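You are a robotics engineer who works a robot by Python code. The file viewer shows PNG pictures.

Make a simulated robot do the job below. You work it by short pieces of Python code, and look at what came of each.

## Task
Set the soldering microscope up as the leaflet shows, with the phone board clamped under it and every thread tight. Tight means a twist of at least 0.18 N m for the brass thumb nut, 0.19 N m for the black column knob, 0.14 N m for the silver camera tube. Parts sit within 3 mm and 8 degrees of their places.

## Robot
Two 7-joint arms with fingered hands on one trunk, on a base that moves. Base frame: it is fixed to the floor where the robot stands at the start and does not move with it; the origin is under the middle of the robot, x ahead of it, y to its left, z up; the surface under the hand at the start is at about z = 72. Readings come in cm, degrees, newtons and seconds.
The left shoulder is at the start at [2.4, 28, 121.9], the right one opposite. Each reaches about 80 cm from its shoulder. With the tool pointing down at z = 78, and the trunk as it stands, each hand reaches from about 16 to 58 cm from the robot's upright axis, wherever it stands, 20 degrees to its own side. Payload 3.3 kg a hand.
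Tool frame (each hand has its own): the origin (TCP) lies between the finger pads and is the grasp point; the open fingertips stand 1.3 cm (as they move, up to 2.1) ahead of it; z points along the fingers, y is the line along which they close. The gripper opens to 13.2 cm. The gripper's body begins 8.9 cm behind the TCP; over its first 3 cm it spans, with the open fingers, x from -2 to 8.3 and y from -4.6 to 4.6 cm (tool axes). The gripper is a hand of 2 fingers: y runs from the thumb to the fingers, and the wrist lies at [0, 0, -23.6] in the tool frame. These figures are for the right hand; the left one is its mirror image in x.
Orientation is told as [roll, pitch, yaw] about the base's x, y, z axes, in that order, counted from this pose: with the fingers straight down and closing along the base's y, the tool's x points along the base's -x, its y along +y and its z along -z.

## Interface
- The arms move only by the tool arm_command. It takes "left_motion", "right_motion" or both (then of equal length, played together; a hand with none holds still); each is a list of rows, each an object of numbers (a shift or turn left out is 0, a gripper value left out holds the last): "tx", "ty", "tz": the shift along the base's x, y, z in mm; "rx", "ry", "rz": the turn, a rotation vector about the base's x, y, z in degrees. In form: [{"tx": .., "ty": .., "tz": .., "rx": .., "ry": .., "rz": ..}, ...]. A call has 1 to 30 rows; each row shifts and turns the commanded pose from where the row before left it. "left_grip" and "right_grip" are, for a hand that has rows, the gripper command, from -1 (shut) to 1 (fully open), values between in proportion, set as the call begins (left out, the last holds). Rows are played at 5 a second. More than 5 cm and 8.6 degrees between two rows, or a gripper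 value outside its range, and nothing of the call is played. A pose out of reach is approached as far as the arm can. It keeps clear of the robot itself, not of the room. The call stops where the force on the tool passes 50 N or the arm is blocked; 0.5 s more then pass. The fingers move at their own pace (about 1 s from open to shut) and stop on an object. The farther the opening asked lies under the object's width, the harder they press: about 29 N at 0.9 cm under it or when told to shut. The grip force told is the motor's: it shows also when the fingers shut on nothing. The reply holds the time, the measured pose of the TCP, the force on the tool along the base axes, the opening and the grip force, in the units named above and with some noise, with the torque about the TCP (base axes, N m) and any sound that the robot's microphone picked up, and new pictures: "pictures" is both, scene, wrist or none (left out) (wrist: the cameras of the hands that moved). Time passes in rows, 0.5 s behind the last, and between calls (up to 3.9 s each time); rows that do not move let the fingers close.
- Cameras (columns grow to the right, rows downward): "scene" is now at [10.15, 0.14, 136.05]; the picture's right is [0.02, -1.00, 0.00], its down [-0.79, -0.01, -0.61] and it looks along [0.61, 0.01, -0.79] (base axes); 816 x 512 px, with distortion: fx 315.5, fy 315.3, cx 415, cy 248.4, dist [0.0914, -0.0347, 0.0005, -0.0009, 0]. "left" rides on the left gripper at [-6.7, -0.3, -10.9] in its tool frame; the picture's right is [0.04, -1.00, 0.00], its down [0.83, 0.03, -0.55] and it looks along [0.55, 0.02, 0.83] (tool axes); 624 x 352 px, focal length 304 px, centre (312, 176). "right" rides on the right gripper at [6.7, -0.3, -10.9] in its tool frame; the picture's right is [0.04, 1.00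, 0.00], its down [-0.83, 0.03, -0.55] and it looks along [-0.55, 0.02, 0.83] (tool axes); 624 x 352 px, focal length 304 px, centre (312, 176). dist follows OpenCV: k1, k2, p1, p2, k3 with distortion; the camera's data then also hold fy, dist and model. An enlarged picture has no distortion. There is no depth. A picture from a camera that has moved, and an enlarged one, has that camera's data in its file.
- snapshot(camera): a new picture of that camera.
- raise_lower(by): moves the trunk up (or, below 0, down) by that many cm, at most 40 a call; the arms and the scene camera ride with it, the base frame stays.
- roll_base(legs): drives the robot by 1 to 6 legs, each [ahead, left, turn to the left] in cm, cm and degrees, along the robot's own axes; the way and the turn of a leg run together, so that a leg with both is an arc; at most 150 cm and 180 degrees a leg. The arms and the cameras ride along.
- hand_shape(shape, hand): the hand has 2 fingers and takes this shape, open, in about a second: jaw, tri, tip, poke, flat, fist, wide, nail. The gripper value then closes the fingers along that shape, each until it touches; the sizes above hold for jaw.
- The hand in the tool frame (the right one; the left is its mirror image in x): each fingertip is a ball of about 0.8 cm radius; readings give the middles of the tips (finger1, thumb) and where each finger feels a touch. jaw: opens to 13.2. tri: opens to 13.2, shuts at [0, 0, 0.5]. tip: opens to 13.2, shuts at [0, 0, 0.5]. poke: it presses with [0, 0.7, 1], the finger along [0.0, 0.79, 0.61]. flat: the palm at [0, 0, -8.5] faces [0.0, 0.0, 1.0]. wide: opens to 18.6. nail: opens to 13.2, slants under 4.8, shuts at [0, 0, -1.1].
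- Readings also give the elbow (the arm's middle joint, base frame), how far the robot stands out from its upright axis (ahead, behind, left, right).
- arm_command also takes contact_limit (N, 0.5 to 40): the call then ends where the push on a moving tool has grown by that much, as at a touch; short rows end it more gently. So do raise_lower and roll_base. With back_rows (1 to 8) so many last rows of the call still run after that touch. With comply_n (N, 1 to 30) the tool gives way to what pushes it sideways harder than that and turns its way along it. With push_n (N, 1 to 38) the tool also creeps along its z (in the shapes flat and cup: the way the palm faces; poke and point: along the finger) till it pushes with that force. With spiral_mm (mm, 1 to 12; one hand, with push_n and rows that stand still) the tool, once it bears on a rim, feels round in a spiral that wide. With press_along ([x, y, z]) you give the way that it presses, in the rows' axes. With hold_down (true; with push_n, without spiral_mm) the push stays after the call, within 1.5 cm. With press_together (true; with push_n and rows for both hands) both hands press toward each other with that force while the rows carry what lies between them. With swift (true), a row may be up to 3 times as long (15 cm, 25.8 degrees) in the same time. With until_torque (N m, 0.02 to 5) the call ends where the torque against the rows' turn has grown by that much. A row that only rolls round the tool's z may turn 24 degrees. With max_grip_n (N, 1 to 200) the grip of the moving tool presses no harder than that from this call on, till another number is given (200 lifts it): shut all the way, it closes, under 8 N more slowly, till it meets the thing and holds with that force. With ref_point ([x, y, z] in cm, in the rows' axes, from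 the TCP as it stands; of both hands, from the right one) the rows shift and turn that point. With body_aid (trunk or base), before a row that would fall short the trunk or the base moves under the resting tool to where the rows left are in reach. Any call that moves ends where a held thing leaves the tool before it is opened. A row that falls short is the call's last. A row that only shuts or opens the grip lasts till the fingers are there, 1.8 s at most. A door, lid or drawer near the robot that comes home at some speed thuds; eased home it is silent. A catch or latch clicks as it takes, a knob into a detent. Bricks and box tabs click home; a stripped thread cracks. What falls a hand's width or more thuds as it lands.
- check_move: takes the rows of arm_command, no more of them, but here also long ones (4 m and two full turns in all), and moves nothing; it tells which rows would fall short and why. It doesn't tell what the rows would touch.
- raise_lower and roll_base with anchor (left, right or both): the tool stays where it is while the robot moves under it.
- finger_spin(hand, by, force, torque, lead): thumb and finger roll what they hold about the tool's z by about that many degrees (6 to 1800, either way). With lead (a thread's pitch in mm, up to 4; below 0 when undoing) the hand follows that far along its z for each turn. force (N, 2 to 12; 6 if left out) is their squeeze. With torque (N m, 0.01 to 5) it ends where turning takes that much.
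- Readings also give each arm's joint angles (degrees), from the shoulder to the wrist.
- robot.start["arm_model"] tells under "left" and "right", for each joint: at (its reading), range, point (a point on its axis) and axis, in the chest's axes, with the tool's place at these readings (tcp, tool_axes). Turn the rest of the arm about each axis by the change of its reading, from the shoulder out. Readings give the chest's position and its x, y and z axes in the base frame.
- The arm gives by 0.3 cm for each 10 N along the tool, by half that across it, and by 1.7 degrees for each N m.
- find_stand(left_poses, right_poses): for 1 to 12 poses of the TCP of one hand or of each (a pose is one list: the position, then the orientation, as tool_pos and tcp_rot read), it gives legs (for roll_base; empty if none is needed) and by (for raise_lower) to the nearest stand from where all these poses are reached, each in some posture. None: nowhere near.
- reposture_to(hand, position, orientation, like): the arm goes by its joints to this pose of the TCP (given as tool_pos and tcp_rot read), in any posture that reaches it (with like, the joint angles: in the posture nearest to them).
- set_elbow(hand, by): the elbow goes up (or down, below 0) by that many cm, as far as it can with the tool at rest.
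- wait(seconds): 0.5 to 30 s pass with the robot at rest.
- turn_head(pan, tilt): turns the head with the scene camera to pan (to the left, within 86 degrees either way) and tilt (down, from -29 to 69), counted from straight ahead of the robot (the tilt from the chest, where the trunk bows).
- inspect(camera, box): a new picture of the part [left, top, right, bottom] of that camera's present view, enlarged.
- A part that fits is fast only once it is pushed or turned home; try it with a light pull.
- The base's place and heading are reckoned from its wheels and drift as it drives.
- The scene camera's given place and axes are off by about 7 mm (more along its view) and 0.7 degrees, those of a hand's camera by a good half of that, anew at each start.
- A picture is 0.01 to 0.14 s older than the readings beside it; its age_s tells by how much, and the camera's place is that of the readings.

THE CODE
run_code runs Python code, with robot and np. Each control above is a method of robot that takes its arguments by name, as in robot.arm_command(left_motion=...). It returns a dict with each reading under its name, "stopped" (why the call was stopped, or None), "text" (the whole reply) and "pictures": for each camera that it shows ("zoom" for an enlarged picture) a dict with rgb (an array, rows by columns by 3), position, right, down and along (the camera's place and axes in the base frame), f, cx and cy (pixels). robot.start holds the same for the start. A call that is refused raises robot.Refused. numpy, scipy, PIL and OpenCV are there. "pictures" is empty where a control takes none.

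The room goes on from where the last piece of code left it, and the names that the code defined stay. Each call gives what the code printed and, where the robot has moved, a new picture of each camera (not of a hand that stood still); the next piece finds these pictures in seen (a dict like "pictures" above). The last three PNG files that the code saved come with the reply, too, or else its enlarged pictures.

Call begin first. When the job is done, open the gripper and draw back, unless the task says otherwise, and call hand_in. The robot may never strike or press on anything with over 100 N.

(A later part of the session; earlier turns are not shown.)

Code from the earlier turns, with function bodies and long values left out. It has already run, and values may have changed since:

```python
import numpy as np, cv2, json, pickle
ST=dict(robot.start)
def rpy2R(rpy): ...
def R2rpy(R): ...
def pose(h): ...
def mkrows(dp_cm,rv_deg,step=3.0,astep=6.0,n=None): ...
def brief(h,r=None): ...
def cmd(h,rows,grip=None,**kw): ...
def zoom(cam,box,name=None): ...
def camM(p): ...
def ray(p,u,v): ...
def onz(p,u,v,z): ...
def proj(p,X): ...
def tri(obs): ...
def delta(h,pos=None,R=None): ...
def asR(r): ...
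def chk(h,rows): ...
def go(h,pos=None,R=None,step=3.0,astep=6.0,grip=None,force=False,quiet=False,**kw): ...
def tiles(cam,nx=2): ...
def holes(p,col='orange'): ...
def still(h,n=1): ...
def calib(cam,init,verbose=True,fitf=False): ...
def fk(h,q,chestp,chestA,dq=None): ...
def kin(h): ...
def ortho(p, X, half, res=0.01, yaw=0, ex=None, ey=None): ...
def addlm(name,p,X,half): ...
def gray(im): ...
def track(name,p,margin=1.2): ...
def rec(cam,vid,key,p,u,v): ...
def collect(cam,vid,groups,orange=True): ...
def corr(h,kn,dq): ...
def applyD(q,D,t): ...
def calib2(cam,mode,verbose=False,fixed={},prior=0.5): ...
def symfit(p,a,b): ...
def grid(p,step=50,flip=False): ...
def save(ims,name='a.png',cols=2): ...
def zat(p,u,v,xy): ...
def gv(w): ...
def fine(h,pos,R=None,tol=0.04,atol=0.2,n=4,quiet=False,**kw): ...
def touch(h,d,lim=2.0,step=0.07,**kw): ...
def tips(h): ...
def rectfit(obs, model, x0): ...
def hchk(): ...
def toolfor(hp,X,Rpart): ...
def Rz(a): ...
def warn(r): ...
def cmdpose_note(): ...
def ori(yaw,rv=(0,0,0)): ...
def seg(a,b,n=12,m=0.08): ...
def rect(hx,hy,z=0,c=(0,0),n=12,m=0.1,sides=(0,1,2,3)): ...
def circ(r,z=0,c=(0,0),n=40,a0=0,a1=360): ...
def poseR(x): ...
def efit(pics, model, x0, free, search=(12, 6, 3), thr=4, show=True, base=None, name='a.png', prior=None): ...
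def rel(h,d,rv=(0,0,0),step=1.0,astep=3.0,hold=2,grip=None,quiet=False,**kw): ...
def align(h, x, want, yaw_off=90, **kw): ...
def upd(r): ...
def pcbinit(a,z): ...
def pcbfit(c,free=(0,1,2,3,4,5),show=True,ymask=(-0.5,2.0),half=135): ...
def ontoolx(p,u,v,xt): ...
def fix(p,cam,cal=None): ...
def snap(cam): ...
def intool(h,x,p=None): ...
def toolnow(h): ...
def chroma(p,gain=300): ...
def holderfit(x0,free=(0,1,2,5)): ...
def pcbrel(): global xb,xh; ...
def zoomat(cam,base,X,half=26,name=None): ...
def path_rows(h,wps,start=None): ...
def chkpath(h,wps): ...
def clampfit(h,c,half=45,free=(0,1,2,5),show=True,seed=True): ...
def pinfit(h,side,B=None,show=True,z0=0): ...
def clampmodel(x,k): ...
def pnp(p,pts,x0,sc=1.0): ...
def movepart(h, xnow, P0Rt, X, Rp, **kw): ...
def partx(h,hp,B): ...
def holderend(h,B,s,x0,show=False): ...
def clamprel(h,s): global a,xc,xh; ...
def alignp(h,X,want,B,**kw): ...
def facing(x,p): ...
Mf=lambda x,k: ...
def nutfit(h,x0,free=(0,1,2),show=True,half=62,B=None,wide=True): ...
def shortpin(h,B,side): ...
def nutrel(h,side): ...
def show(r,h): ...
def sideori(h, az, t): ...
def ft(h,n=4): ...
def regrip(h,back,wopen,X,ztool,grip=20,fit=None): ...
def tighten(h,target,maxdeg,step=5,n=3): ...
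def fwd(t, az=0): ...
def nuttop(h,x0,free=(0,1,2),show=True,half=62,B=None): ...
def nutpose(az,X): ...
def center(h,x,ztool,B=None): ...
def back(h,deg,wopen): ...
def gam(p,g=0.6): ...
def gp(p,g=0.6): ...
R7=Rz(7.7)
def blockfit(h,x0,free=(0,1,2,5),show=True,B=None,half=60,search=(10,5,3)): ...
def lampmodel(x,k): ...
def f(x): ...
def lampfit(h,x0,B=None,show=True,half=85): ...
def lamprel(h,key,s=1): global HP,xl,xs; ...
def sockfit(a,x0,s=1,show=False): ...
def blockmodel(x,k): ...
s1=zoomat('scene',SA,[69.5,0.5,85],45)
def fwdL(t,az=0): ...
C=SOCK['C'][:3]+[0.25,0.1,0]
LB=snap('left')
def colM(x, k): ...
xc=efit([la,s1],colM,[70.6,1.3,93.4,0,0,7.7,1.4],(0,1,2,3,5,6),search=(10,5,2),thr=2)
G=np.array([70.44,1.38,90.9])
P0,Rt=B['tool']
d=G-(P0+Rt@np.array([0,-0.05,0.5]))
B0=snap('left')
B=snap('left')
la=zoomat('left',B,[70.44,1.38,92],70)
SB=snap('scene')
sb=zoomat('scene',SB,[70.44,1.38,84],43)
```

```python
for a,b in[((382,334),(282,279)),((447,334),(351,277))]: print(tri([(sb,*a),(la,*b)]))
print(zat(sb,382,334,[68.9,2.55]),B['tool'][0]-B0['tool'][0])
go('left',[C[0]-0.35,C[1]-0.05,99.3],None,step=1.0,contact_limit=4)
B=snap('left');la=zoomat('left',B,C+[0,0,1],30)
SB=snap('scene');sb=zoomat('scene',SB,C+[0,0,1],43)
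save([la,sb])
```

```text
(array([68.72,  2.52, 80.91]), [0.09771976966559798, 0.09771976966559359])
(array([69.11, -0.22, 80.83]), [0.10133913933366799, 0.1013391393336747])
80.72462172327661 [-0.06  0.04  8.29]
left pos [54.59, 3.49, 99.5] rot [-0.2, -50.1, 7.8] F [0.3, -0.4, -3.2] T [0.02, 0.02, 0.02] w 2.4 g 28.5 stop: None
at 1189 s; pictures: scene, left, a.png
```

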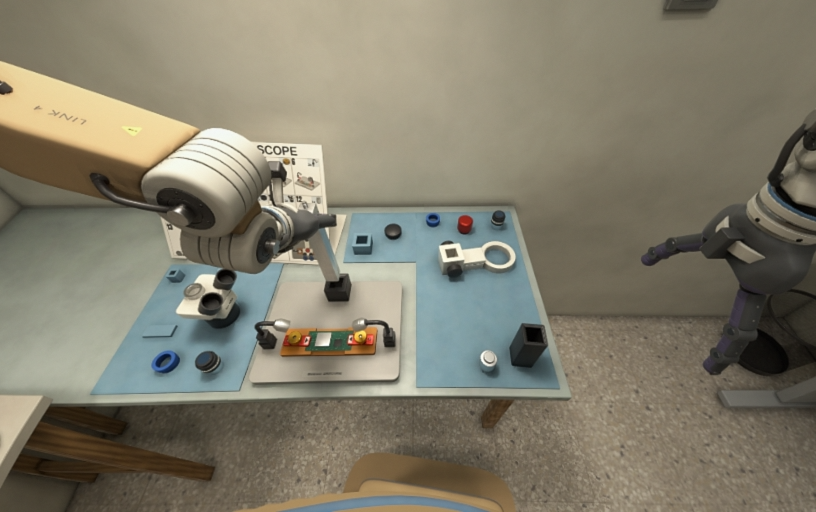

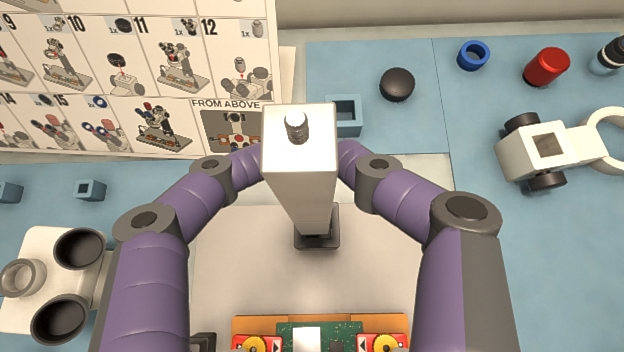

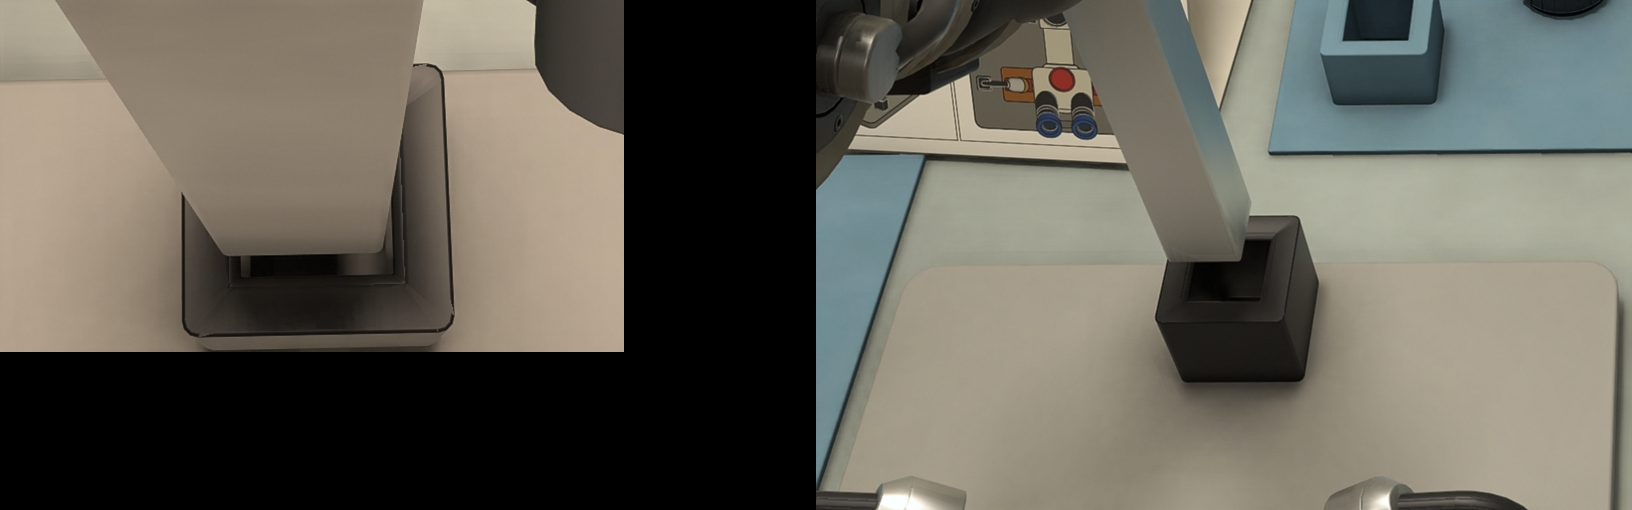

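```python
cb=[tri([(la,224,255),(sb,352,261)]),tri([(la,383,253),(sb,426,260)])]
sh=[tri([(la,241,277),(sb,372,300)]),tri([(la,394,274),(sb,445,298)])]
so=[tri([(la,185,335),(sb,340,321)]),tri([(la,454,330),(sb,468,320)])]
for q in cb+sh+so: print(q[0],np.round(q[1],2))
m=lambda q:(q[0][0]+q[1][0])/2
cc=m(cb)+R7@[1.35,0,0];print('col',cc,'hole',m(sh)+R7@[1.42,0,0],'outer',m(so)+R7@[2.5,0,0])
print((onz(la,224,255,80.9)+onz(la,383,253,80.9))/2+R7@[1.35,0,0],(onz(la,185,335,78.45)+onz(la,454,330,78.45))/2+R7@[2.5,0,0])
```

```text
[53.24  4.7  80.96] [0.11 0.11]
[53.59  1.97 80.94] [0.15 0.15]
[53.13  4.49 78.42] [0.14 0.14]
[53.49  1.69 78.49] [0.16 0.16]
[51.97  5.37 78.59] [0.15 0.15]
[52.6   0.52 78.55] [0.15 0.15]
col [54.75  3.52 80.95] hole [54.72  3.28 78.46] outer [54.77  3.28 78.57]
[54.68  3.62 80.9 ] [54.69  3.41 78.45]
at 1189 s; pictures: none, as the robot has not moved
```

```python
rel('left',[0,-0.22,-1.9],step=0.4,contact_limit=3)
B=snap('left');la=zoomat('left',B,C+[0,0,0],30)
SB=snap('scene');sb=zoomat('scene',SB,C+[0,0,1],43)
save([la,sb])
r=touch('left',[0,0,-1.6],lim=3,step=0.08);print(r['stopped'])
```

```text
left pos [54.68, 3.43, 97.55] rot [-0.2, -50.1, 7.9] F [-0.4, 0.5, -4.7] T [0.02, 0.02, -0.01] w 2.4 g 28.1 stop: None
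left pos [54.63, 3.52, 95.96] rot [-0.3, -50.1, 7.9] F [-0.1, 0.0, -3.8] T [-0.05, 0.0, -0.02] w 2.24 g 28.4 stop: None
None
at 1195 s; pictures: scene, left, a.png
```

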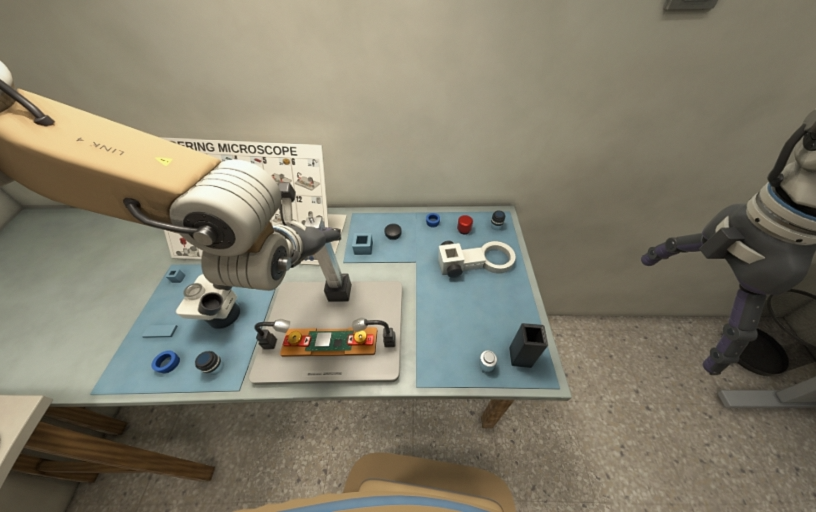

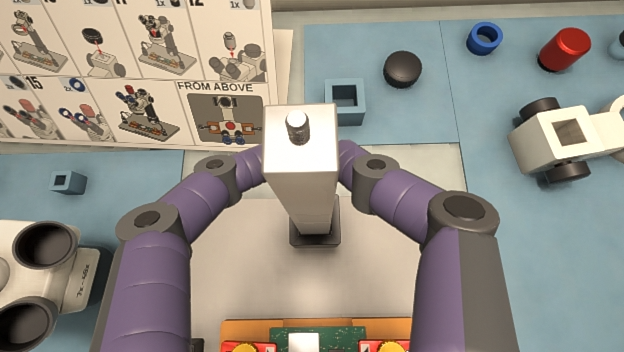

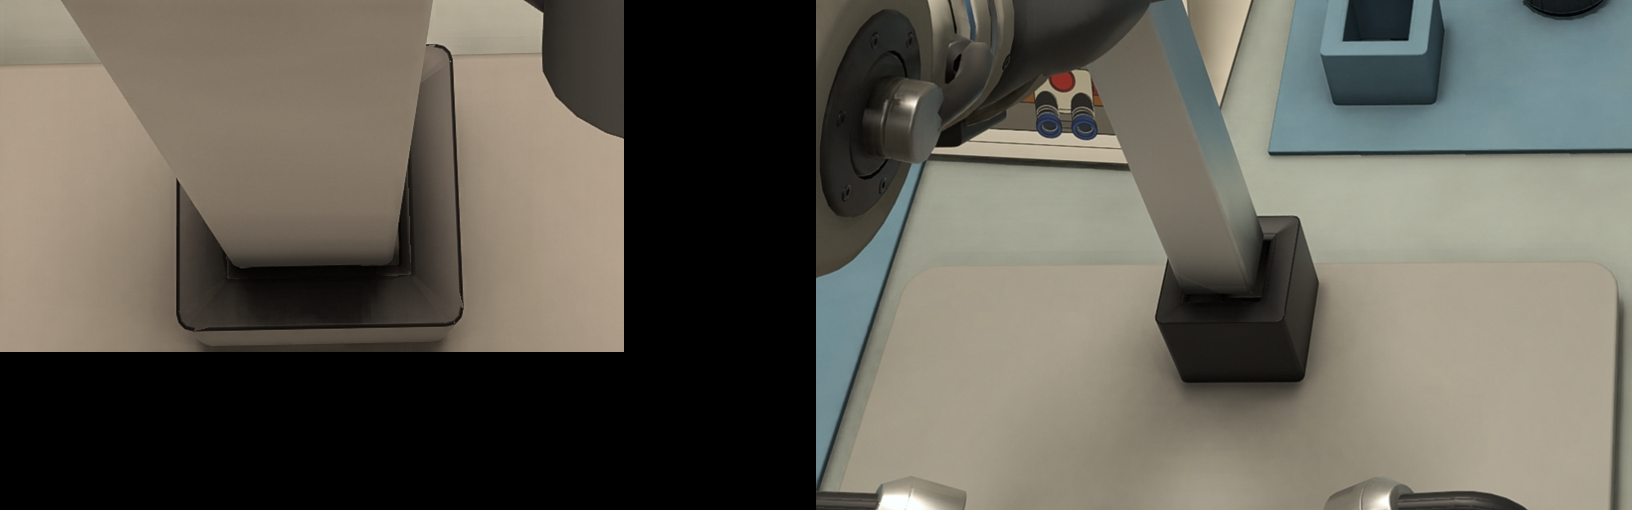

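```python
r=touch('left',[0,0,-4.2],lim=4,step=0.1);print(r['stopped']);print(ft('left',3))
```

```text
left pos [54.57, 3.4, 92.77] rot [-0.1, -50.1, 7.9] F [0.0, -0.9, -5.2] T [0.0, -0.01, 0.04] w 2.21 g 28.1 stop: stopped in row 5 (left hand): the force on the tool changed by as much as was asked; the commanded pose now lies on the row's line, as far along as the tool got
stopped in row 5 (left hand): the force on the tool changed by as much as was asked; the commanded pose now lies on the row's line, as far along as the tool got
(array([-0.03, -0.87, -5.7 ]), array([-0.01,  0.03,  0.01]))
at 1204 s; pictures: scene, left
```

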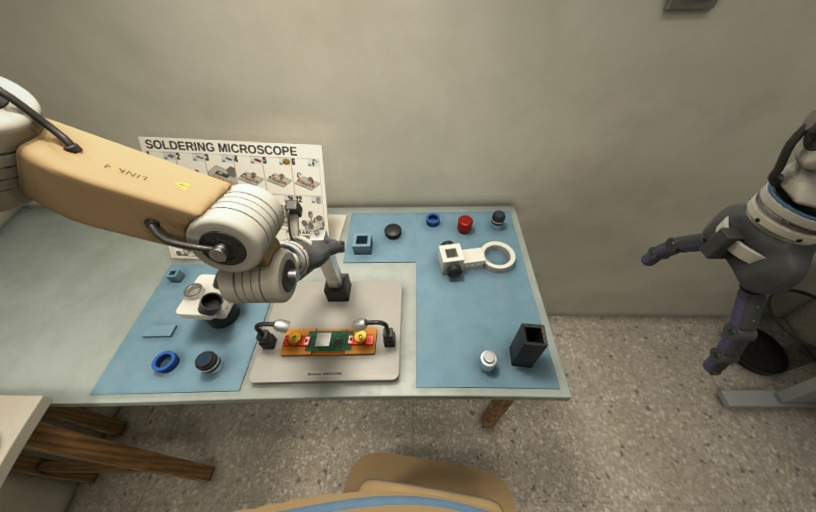

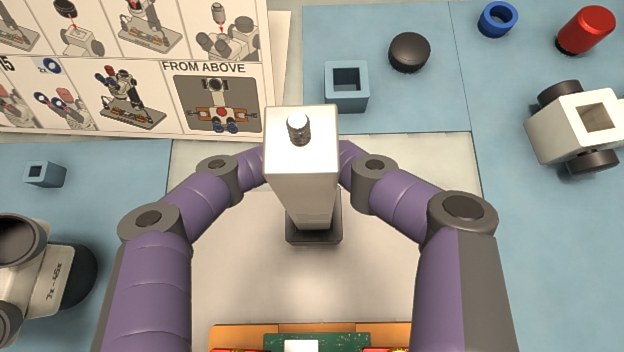

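```python
r=cmd('left',[{'tx':0}]*8,push_n=9,press_along=[0,0,-1]);brief('left')
r=cmd('left',[{'tx':0}]*6,gv(5.5));brief('left')
R=pose('left')[1]
rel('left',-8*R[:,2],step=1,contact_limit=3)
B=snap('left');la=zoomat('left',B,[C[0],C[1],89],80)
SB=snap('scene');sb=zoomat('scene',SB,C+[0,0,8],50)
xc=efit([la,sb],colM,[C[0],C[1],94.9,0,0,7.7,1.35],(0,1,2,5),search=(10,5,2),thr=2)
```

```text
left pos [54.68, 3.38, 92.62] rot [-0.2, -50.5, 7.9] F [-0.2, -0.7, 4.8] T [0.03, 0.0, 0.05] w 2.22 g 28.3 stop: None
left pos [54.52, 3.38, 92.68] rot [-0.2, -50.5, 7.9] F [-0.3, 0.3, 0.8] T [0.0, 0.0, -0.01] w 5.39 g 0.2 stop: None
left pos [48.5, 2.5, 97.62] rot [-0.4, -50.2, 8.0] F [-0.1, 0.2, -0.9] T [0.03, -0.02, 0.0] w 5.39 g 0.1 stop: None
efit [54.8   3.29 94.9   0.    0.    6.81  1.35] n 141 med 0.99 inl 0.71
at 1213 s; pictures: scene, left, a.png
```

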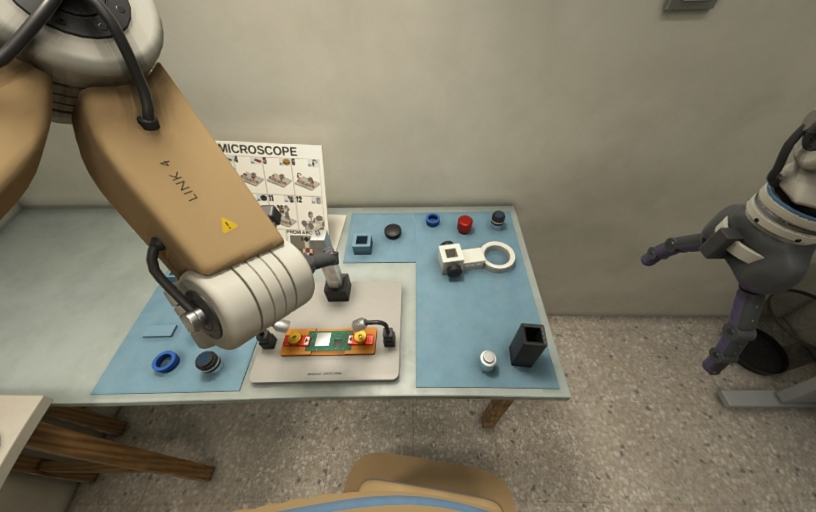

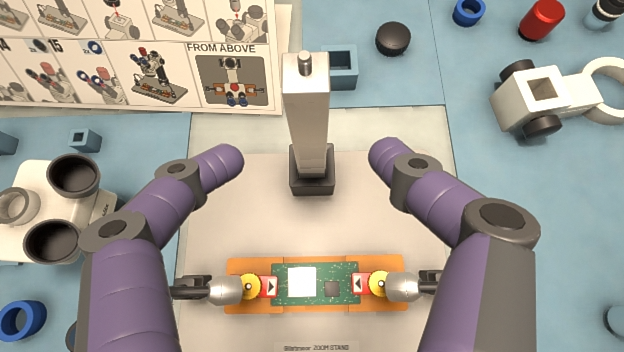

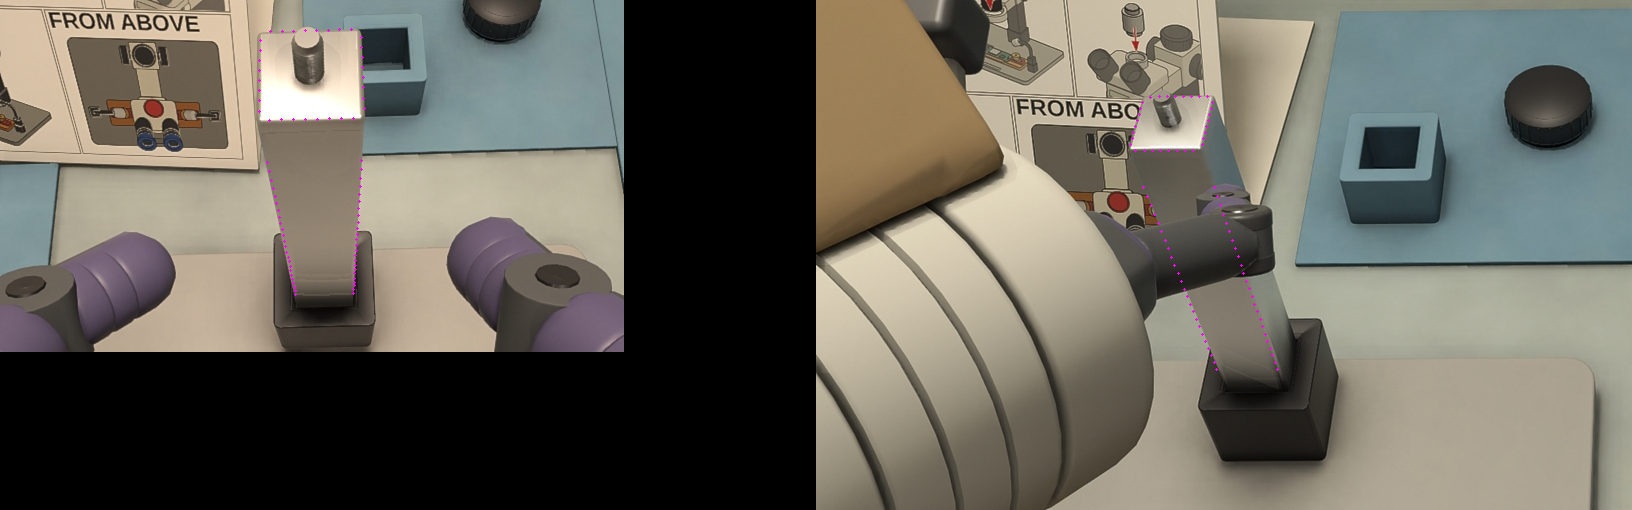

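```python
COLX=xc.copy()
go('left',[42,12,106],fwdL(25,7.7),step=2,astep=5)
RB=snap('right');SB=snap('scene')
ra=zoomat('right',RB,[45,-41,79],50);sb=zoomat('scene',SB,[44.5,-39,78],36)
save([ra,sb]);save([gam(ra['rgb']) if False else gp(ra),gp(sb)],'b.png')
```

```text
left pos [41.86, 12.07, 105.93] rot [0.2, -24.8, 7.7] F [0.3, 0.1, 0.0] T [0.01, -0.02, 0.02] w 5.39 g 0.1 stop: None
at 1216 s; pictures: scene, left, a.png, b.png
```

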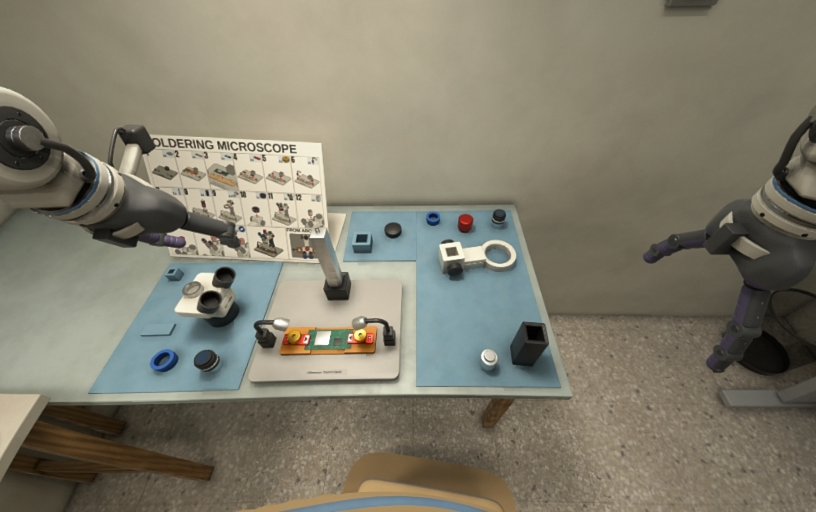

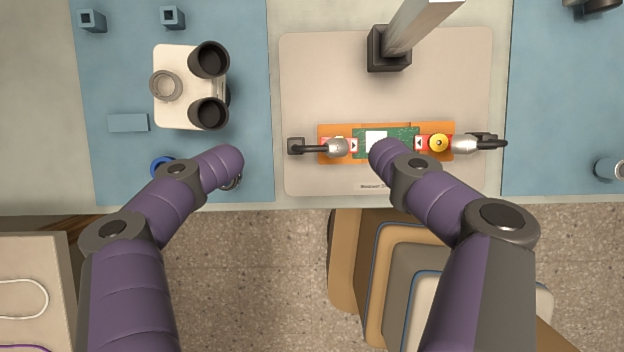

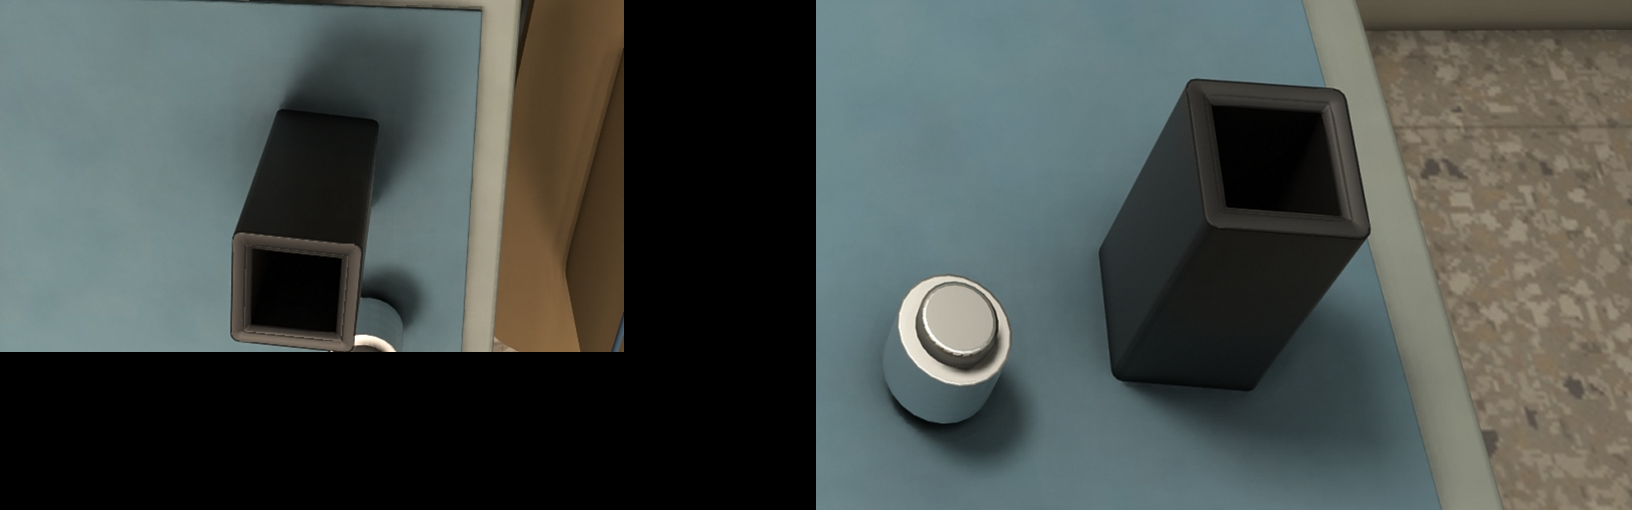

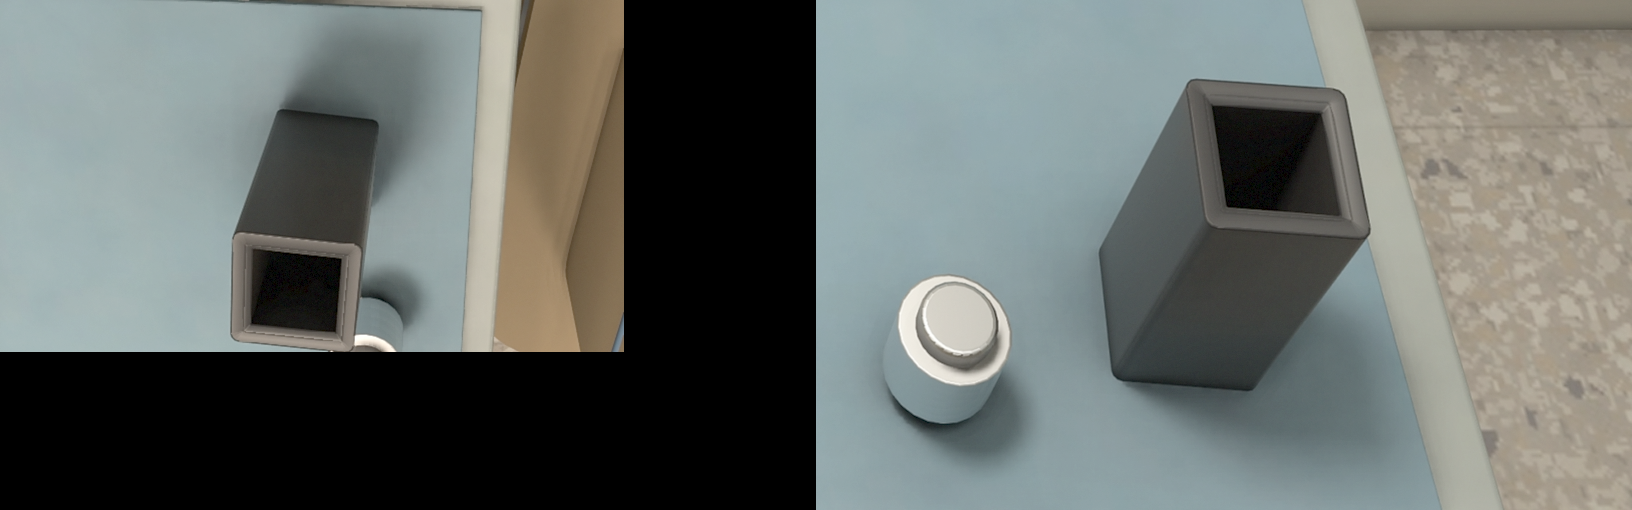

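```python
for a,b in[((233,233),(528,89)),((362,243),(554,238)),((231,340),(373,79)),((378,120),(438,390))]: print(tri([(ra,*a),(sb,*b)]))
def slvM(x,k):
    h,L,hi=x[6:9]
    M=[rect(h,h,-0.1,n=10,m=0.15),rect(hi,hi,-0.15,n=8,m=0.15)]
    if k==0: M+=[rect(h,h,-L+0.1,sides=(2,),n=10,m=0.15),seg([h-.04,-h+.04,-1],[h-.04,-h+.04,-L+1]),seg([-h+.04,-h+.04,-1],[-h+.04,-h+.04,-L+1])]
    else: M+=[rect(h,h,-L+0.1,sides=(0,1),n=10,m=0.15),seg([h-.04,h-.04,-1],[h-.04,h-.04,-L+1]),seg([-h+.04,-h+.04,-1],[-h+.04,-h+.04,-L+1])]
    return np.vstack(M)
X0=np.mean([tri([(ra,*a),(sb,*b)])[0] for a,b in[((362,243),(554,238)),((231,340),(373,79))]],0)
xs=efit([gp(ra),gp(sb)],slvM,[*X0,0,0,3,2.0,X0[2]-72.5,1.43],(0,1,2,5,6,7,8),search=(8,4,2),thr=2)
```

```text
(array([ 47.01, -40.79,  83.74]), [0.026674061898715896, 0.026674061898713693])
(array([ 42.95, -40.99,  83.51]), [0.018702244798279685, 0.018702244798297712])
(array([ 46.84, -36.73,  83.7 ]), [0.03234188872045131, 0.032341888720469655])
(array([ 42.93, -40.95,  72.68]), [0.06694763480932708, 0.06694763480932955])
efit [ 44.9  -38.82  83.7    0.     0.     2.43   2.08  10.98   1.46] n 210 med 0.5 inl 0.79
at 1216 s; pictures: a.png
```

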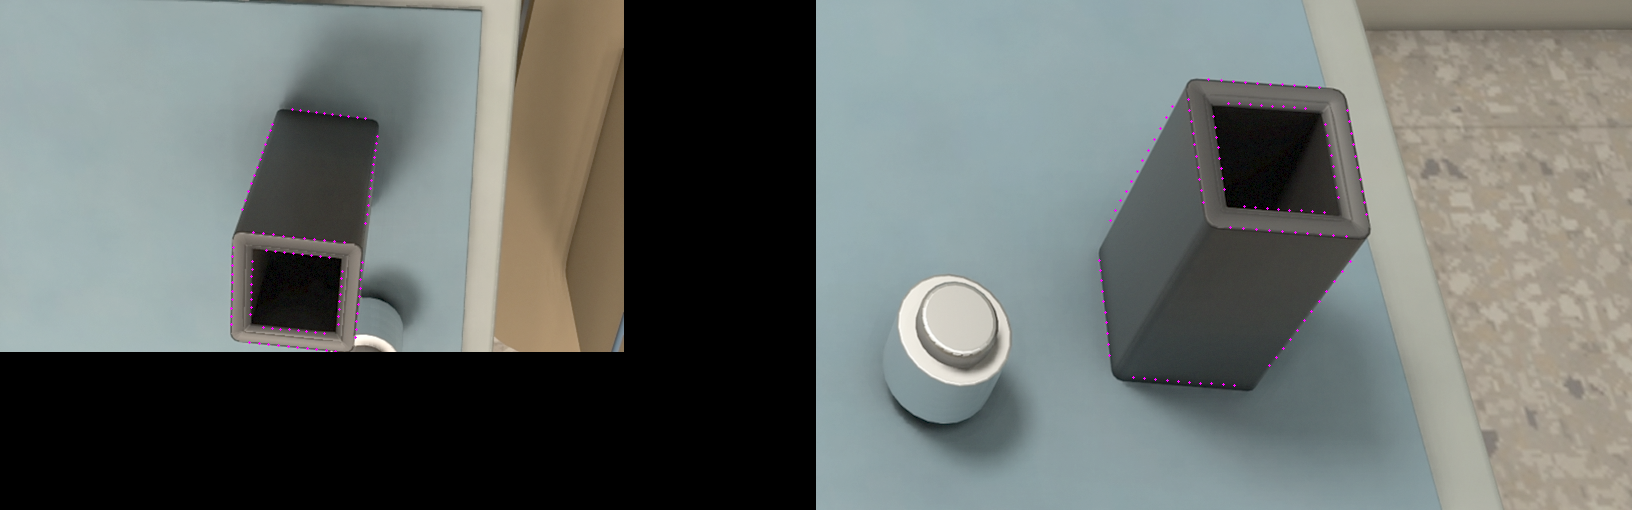

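```python
SLV=xs.copy();G=np.array([44.9,-38.82,81.6]);CT=np.array([54.8,3.29,0])
print(ST['right_joint angles'])
for nm,R1,R2 in[('fwd45',fwd(45,2.4),fwd(45,7.7)),('fwd35',fwd(35,2.4),fwd(35,7.7)),('side30',sideori('right',92.4,30),sideori('right',97.7,30)),('side45',sideori('right',92.4,45),sideori('right',97.7,45)),('side60',sideori('right',92.4,60),sideori('right',97.7,60))]:
    print(nm,end=': ')
    mid=ori(150) if nm[0]=='f' else R1
    chkpath('right',[([42,-46,98],mid),(G-7*R1[:,2],R1),(G,R1),(G+[0,0,26],R1),(CT+[0,0,107.5],R2),(CT+[0,0,87.3],R2)])
```

```text
[114.1, 41.1, -104.3, 113.9, -84.1, 16.5, -26.1]
fwd45: right hand would fall short: row 4, 9, 10, 11, 12 (row 4: joint 3, 5 at its end (1 is at the shoulder); short by 1.5 cm and 6.0 degrees; no clear posture reaches the last pose from here; it does with the base 0.0 cm ahead and 20.0 to the left; with body_aid the robot looks for a place from which the rows are in reach)
fwd35: right hand would fall short: row 9, 10, 11, 12 (row 9: the arm would meet the robot's body; short by 2.2 cm and 0.0 degrees; no clear posture reaches the last pose from here; it does with the base 0.0 cm ahead and 30.0 to the left; with body_aid the robot looks for a place from which the rows are in reach)
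side30: right hand would fall short: row 10, 11, 12 (row 10: the arm would meet the robot's body; short by 15.2 cm and 2.0 degrees; no clear posture reaches the last pose from here; it does with the base 14.1 cm ahead and 14.1 to the left; with body_aid the robot looks for a place from which the rows are in reach)
side45: right hand would fall short: row 10, 11, 12 (row 10: the arm would meet the robot's body; short by 9.7 cm and 1.0 degrees; no clear posture reaches the last pose from here; it does with the base 7.1 cm ahead and 7.1 to the left and the trunk moved by -15.0; with body_aid the robot looks for a place from which the rows are in reach)
side60: right hand would fall short: row 10, 11, 12 (row 10: the arm would meet the robot's body; short by 6.2 cm and 1.0 degrees; no clear posture reaches the last pose from here; it does with the base 10.0 cm ahead and 0.0 to the left and the trunk moved by -15.0; with body_aid the robot looks for a place from which the rows are in reach)
at 1216 s; pictures: scene
```

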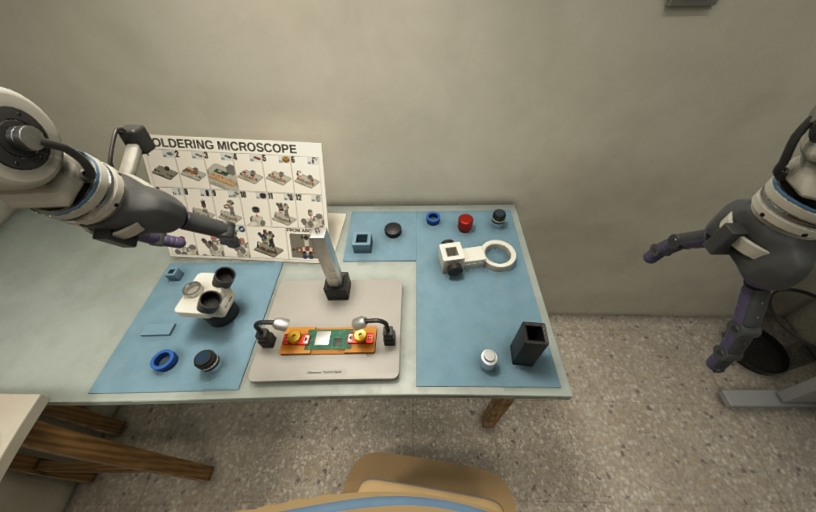

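```python
def P6(p,R): return [*map(float,p),*map(float,R2rpy(R))]
for nm,R1,R2 in[('fwd45',fwd(45,2.4),fwd(45,7.7)),('side30',sideori('right',92.4,30),sideori('right',97.7,30)),('side45',sideori('right',92.4,45),sideori('right',97.7,45))]:
    r=robot.find_stand(right_poses=[P6(G-7*R1[:,2],R1),P6(G,R1),P6(CT+[0,0,107.5],R2),P6(CT+[0,0,87.3],R2)]);print(nm,r['text'][:300])
```

```text
fwd45 legs: [[0.0, 30.0, 0.0]]
by: 0.0
side30 legs: [[15.0, 7.5, 0.0], [0.0, 0.0, 15.0]]
by: 0.0
side45 legs: [[7.5, 7.5, 0.0], [0.0, 0.0, 15.0]]
by: -10.0
at 1216 s; pictures: scene
```

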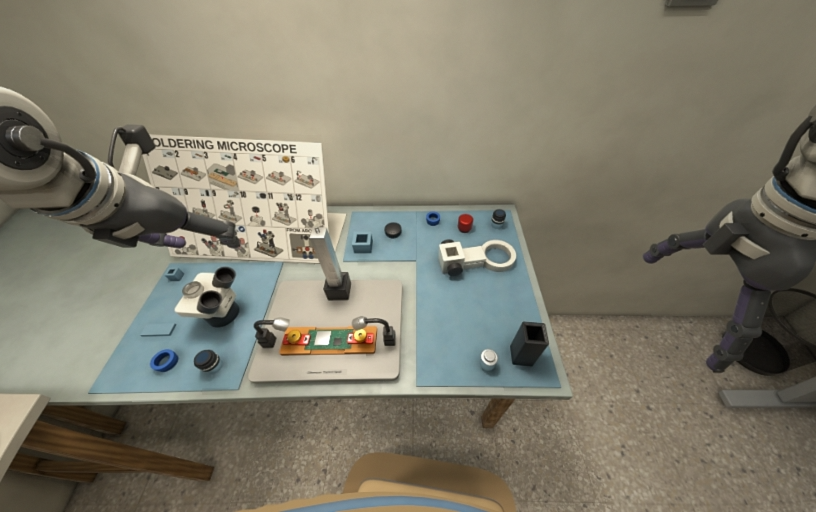

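```python
S22=snap('scene');S22arm=zoomat('scene',S22,[67,-28,75],43);S22far=zoomat('scene',S22,[81,-22,74],43);S22knob=zoomat('scene',S22,[76,-5.8,74],43);S22tube=zoomat('scene',S22,[42,-32,75],43)
x,y,h=ST['robot x, y, heading'];d=Rz(-h)@np.array([11.5-x,2-y,0])
r=upd(robot.roll_base(legs=[[float(d[0]),float(d[1]),0],[0,0,float(7.7-h)]]));print(r['stopped'],ST['robot x, y, heading'],ST['stands out'])
brief('left');brief('right')
upd(robot.turn_head(pan=-12,tilt=52))
save([S22arm,S22far],'a.png')
```

```text
None [11.93, 1.24, 7.3] [44.4, 29.9, 56.1, 51.7]
left pos [42.79, 40.01, 105.88] rot [0.2, -24.9, 15.2] F [0.8, -0.4, 0.4] T [0.01, 0.01, -0.03] w 5.39 g 0.2 stop: None
right pos [50.87, -22.14, 102.95] rot [0.0, -0.2, 104.9] F [-0.1, 0.6, 0.8] T [0.01, 0.01, 0.0] w 13.13 g 0.0 stop: None
at 1220 s; pictures: scene, right, left, a.png
```

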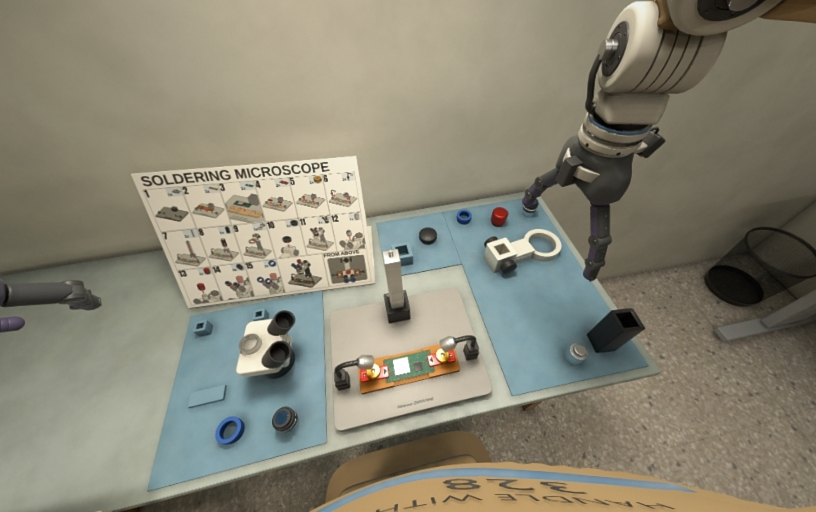

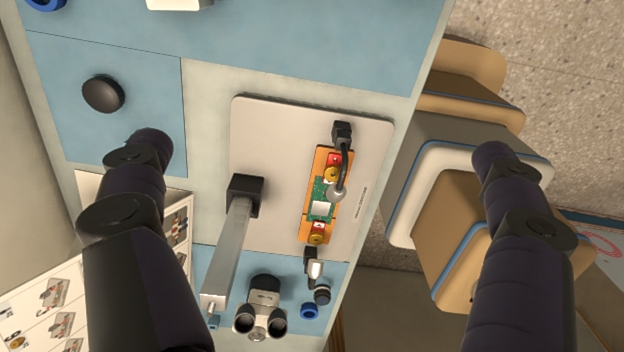

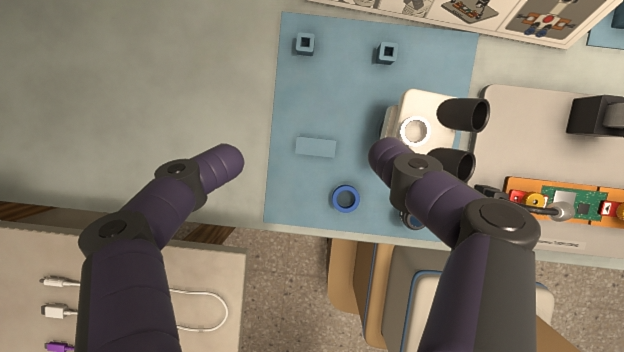

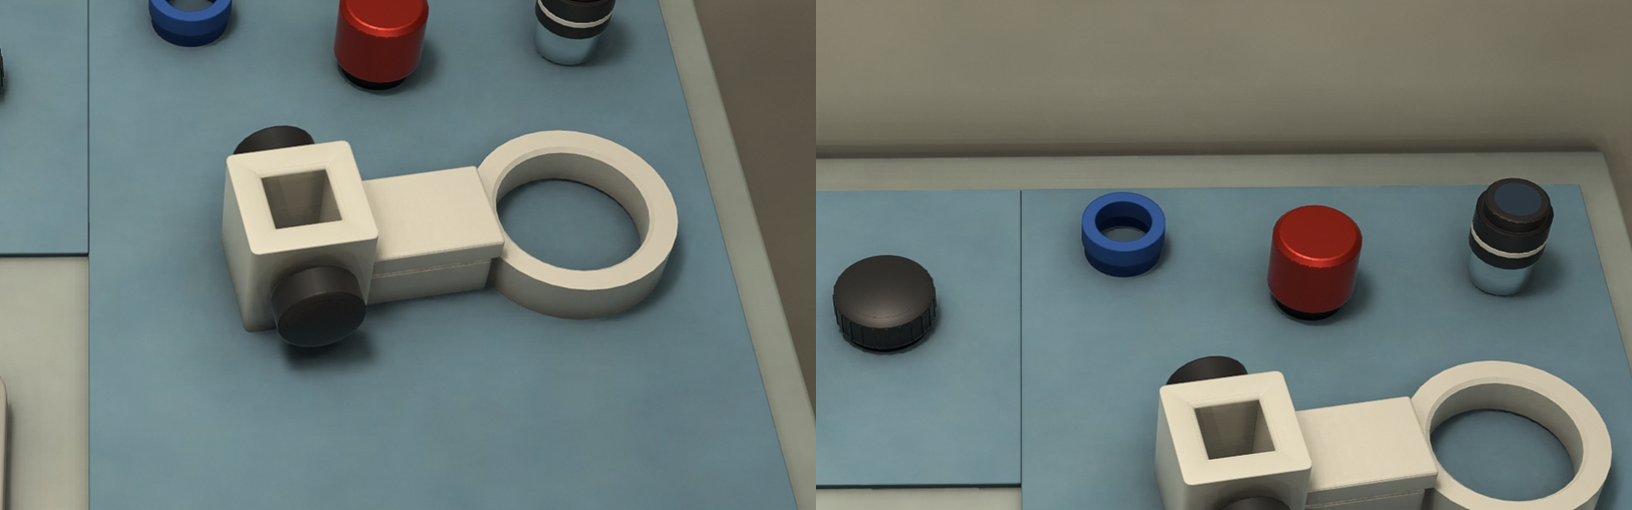

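```python
SB=snap('scene');RB=snap('right')
sb=zoomat('scene',SB,[54.8,3.3,87],50);ra=zoomat('right',RB,[54.8,3.3,88],80)
def colM2(x,k):
    h=x[6]
    M=[rect(h,h,0,n=8)]
    for sx,sy in colM2.e[k]: M.append(seg([sx*h,sy*h,-1],[sx*h,sy*h,-16],24))
    return np.vstack(M)
colM2.e=[[(-1,1),(-1,-1)],[(-1,-1),(1,-1)]]
xc=efit([sb,ra],colM2,[*COLX[:3],0,0,7.7,1.35],(0,1,2,5),search=(16,8,4,2),thr=2)
CT=np.array([xc[0],xc[1],0])
for nm,R1,R2 in[('fwd45',fwd(45,2.4),fwd(45,7.7)),('side25',sideori('right',92.4,25),sideori('right',97.7,25)),('side35',sideori('right',92.4,35),sideori('right',97.7,35)),('side45',sideori('right',92.4,45),sideori('right',97.7,45))]:
    print(nm,end=': ')
    mid=ori(150) if nm[0]=='f' else R1
    chkpath('right',[([45,-40,98],mid),(G-7*R1[:,2],R1),(G,R1),(G+[0,0,26],R1),(CT+[0,0,107.5],R2),(CT+[0,0,87.3],R2)])
```

```text
efit [54.78  2.68 95.1   0.    0.    7.78  1.35] n 141 med 0.62 inl 0.84
fwd45: right hand would fall short: row 4, 5, 6, 7, 8, 9, 10, 11, 12 (row 4: joint 4 at its end (1 is at the shoulder); short by 6.3 cm and 28.0 degrees; another posture of the arm reaches the last pose; with body_aid the robot looks for a place from which the rows are in reach)
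side25: right hand would fall short: row 8 (row 8: joint 3, 5 at its end (1 is at the shoulder); short by 6.2 cm and 0.0 degrees; another posture of the arm reaches the last pose; with body_aid the robot looks for a place from which the rows are in reach)
side35: right hand would fall short: row 8 (row 8: joint 3, 5 at its end (1 is at the shoulder); short by 6.3 cm and 0.0 degrees; another posture of the arm reaches the last pose; with body_aid the robot looks for a place from which the rows are in reach)
side45: right hand would fall short: row 8 (row 8: joint 3, 5 at its end (1 is at the shoulder); short by 4.9 cm and 0.0 degrees; another posture of the arm reaches the last pose; with body_aid the robot looks for a place from which the rows are in reach)
at 1220 s; pictures: scene, a.png
```

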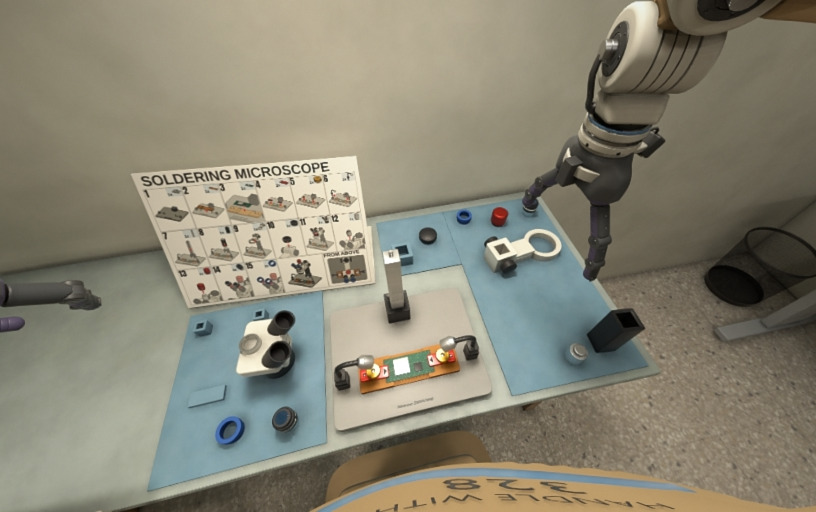

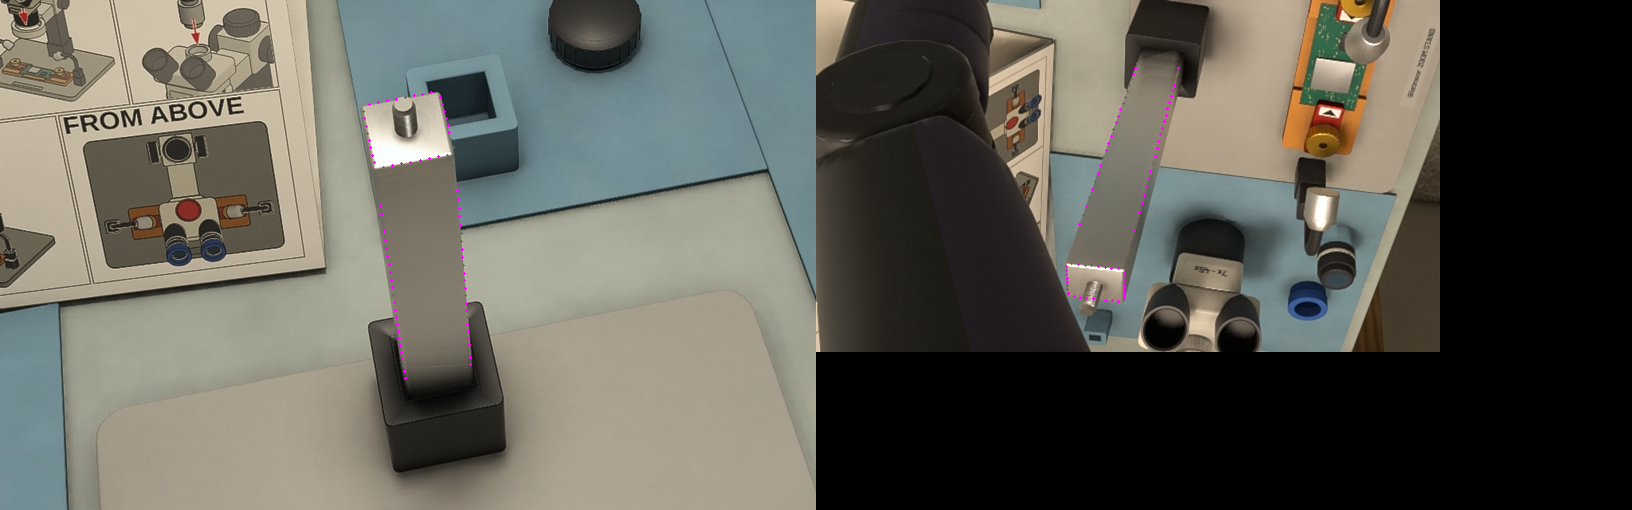

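```python
COLX=xc.copy()
R1=sideori('right',92.4,20);R2=sideori('right',97.7,20)
G=np.array([45,-39.4,82.1])
chkpath('right',[([45,-42,96],R1),(G-6*R1[:,2],R1),(G,R1),(G+[0,0,9],R1),([54,-20,107],R2),(CT+[0,0,107.5],R2),(CT+[0,0,87.8],R2),(CT+[0,-5,101],R2)])
go('right',[45,-42,96],R1,grip=gv(7.0))
go('right',G-6*R1[:,2],R1,step=1.5,contact_limit=3)
RB=snap('right');SB=snap('scene')
ra=zoomat('right',RB,[45,-39.4,79],90);sb=zoomat('scene',SB,[45,-39.4,78],36)
xs=efit([gp(ra)],slvM,np.r_[45,-39.4,83.6,0,0,2.4,SLV[6:]],(0,1,5),search=(24,12,6,2),thr=2)
```

```text
every row is in reach
right pos [44.92, -41.81, 95.98] rot [0.3, -19.9, 92.4] F [-0.1, 0.1, 0.2] T [0.01, 0.01, -0.04] w 6.93 g 0.1 stop: None
right pos [45.09, -41.38, 87.69] rot [-0.1, -20.1, 92.6] F [0.0, 0.0, 0.1] T [0.01, -0.04, -0.02] w 6.93 g 0.1 stop: None
efit [ 44.62 -39.43  83.6    0.     0.     2.47   2.08  10.98   1.46] n 96 med 0.66 inl 0.73
at 1226 s; pictures: scene, right, a.png
```

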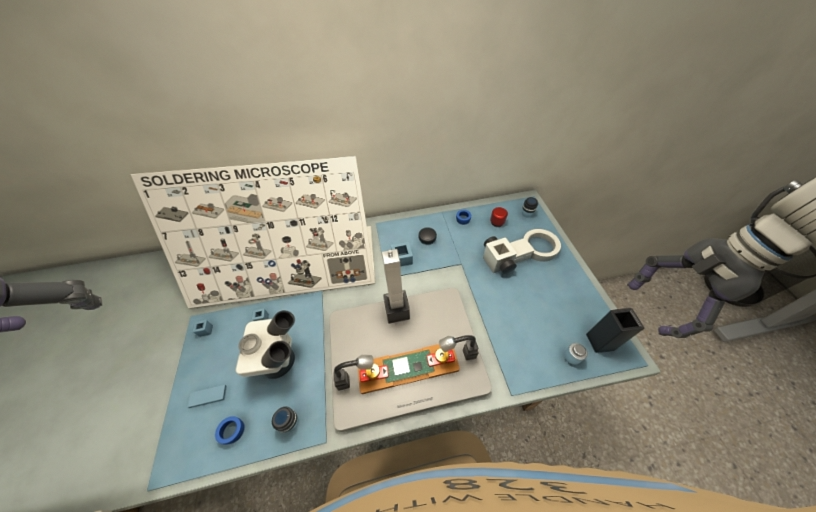

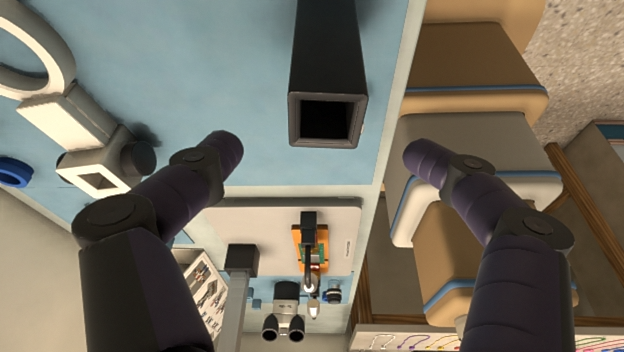

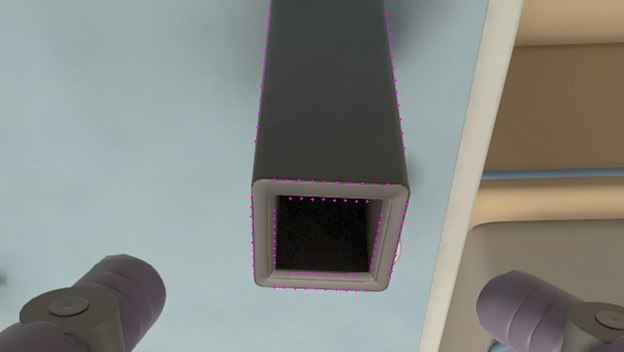

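```python
G=np.array([44.62,-39.43,82.0])
alignp('right',G,[0,-0.05,0.45],RB,step=1.0,contact_limit=3,grip=gv(6.2))
B=snap('right');P0,Rt=B['tool'];print(Rt.T@(G-P0))
d=G-(P0+Rt@np.array([0,-0.05,0.45]))
if np.linalg.norm(d)>0.12: rel('right',d,step=0.4)
r=cmd('right',[{'tx':0}]*8,-1,max_grip_n=5);brief('right');print(ST['right_fingertips'])
r=cmd('right',[{'tx':0}]*4,-1,max_grip_n=22);brief('right');print(ST['right_fingertips'])
B0=snap('right')
rel('right',[0,0,3],step=0.5,contact_limit=6);rel('right',[0,0,6],step=1,contact_limit=6);print(ft('right',3))
```

```text
right pos [44.82, -39.73, 82.79] rot [-0.1, -20.1, 92.6] F [-1.0, 0.2, 1.1] T [0.0, -0.02, 0.04] w 6.13 g 0.1 stop: None
[-0.07  0.14  0.7 ]
right pos [44.97, -39.62, 82.41] rot [-0.1, -20.1, 92.6] F [-0.2, -0.2, -0.3] T [0.0, 0.02, -0.02] w 6.13 g 0.0 stop: None
right pos [44.94, -39.62, 82.39] rot [-0.1, -20.1, 92.6] F [0.1, -0.4, 1.1] T [-0.03, 0.03, 0.01] w 3.87 g 4.7 stop: None
[[-0.03, 2.74, 0.48], [0.03, -2.76, 0.39]]
right pos [44.95, -39.62, 82.37] rot [-0.1, -20.1, 92.6] F [-1.0, 0.8, 0.2] T [0.02, 0.02, 0.0] w 3.73 g 21.7 stop: None
[[0.0, 2.59, 0.51], [0.04, -2.57, 0.39]]
right pos [44.91, -39.57, 85.36] rot [-0.1, -20.1, 92.6] F [-0.1, 0.1, -1.8] T [0.02, -0.04, 0.0] w 3.73 g 21.8 stop: None
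right pos [44.86, -39.62, 91.29] rot [-0.2, -20.1, 92.6] F [0.4, 0.0, -1.4] T [0.03, 0.0, 0.01] w 3.73 g 21.9 stop: None
(array([-0.03,  0.  , -1.13]), array([0.01, 0.  , 0.01]))
at 1239 s; pictures: scene, right
```

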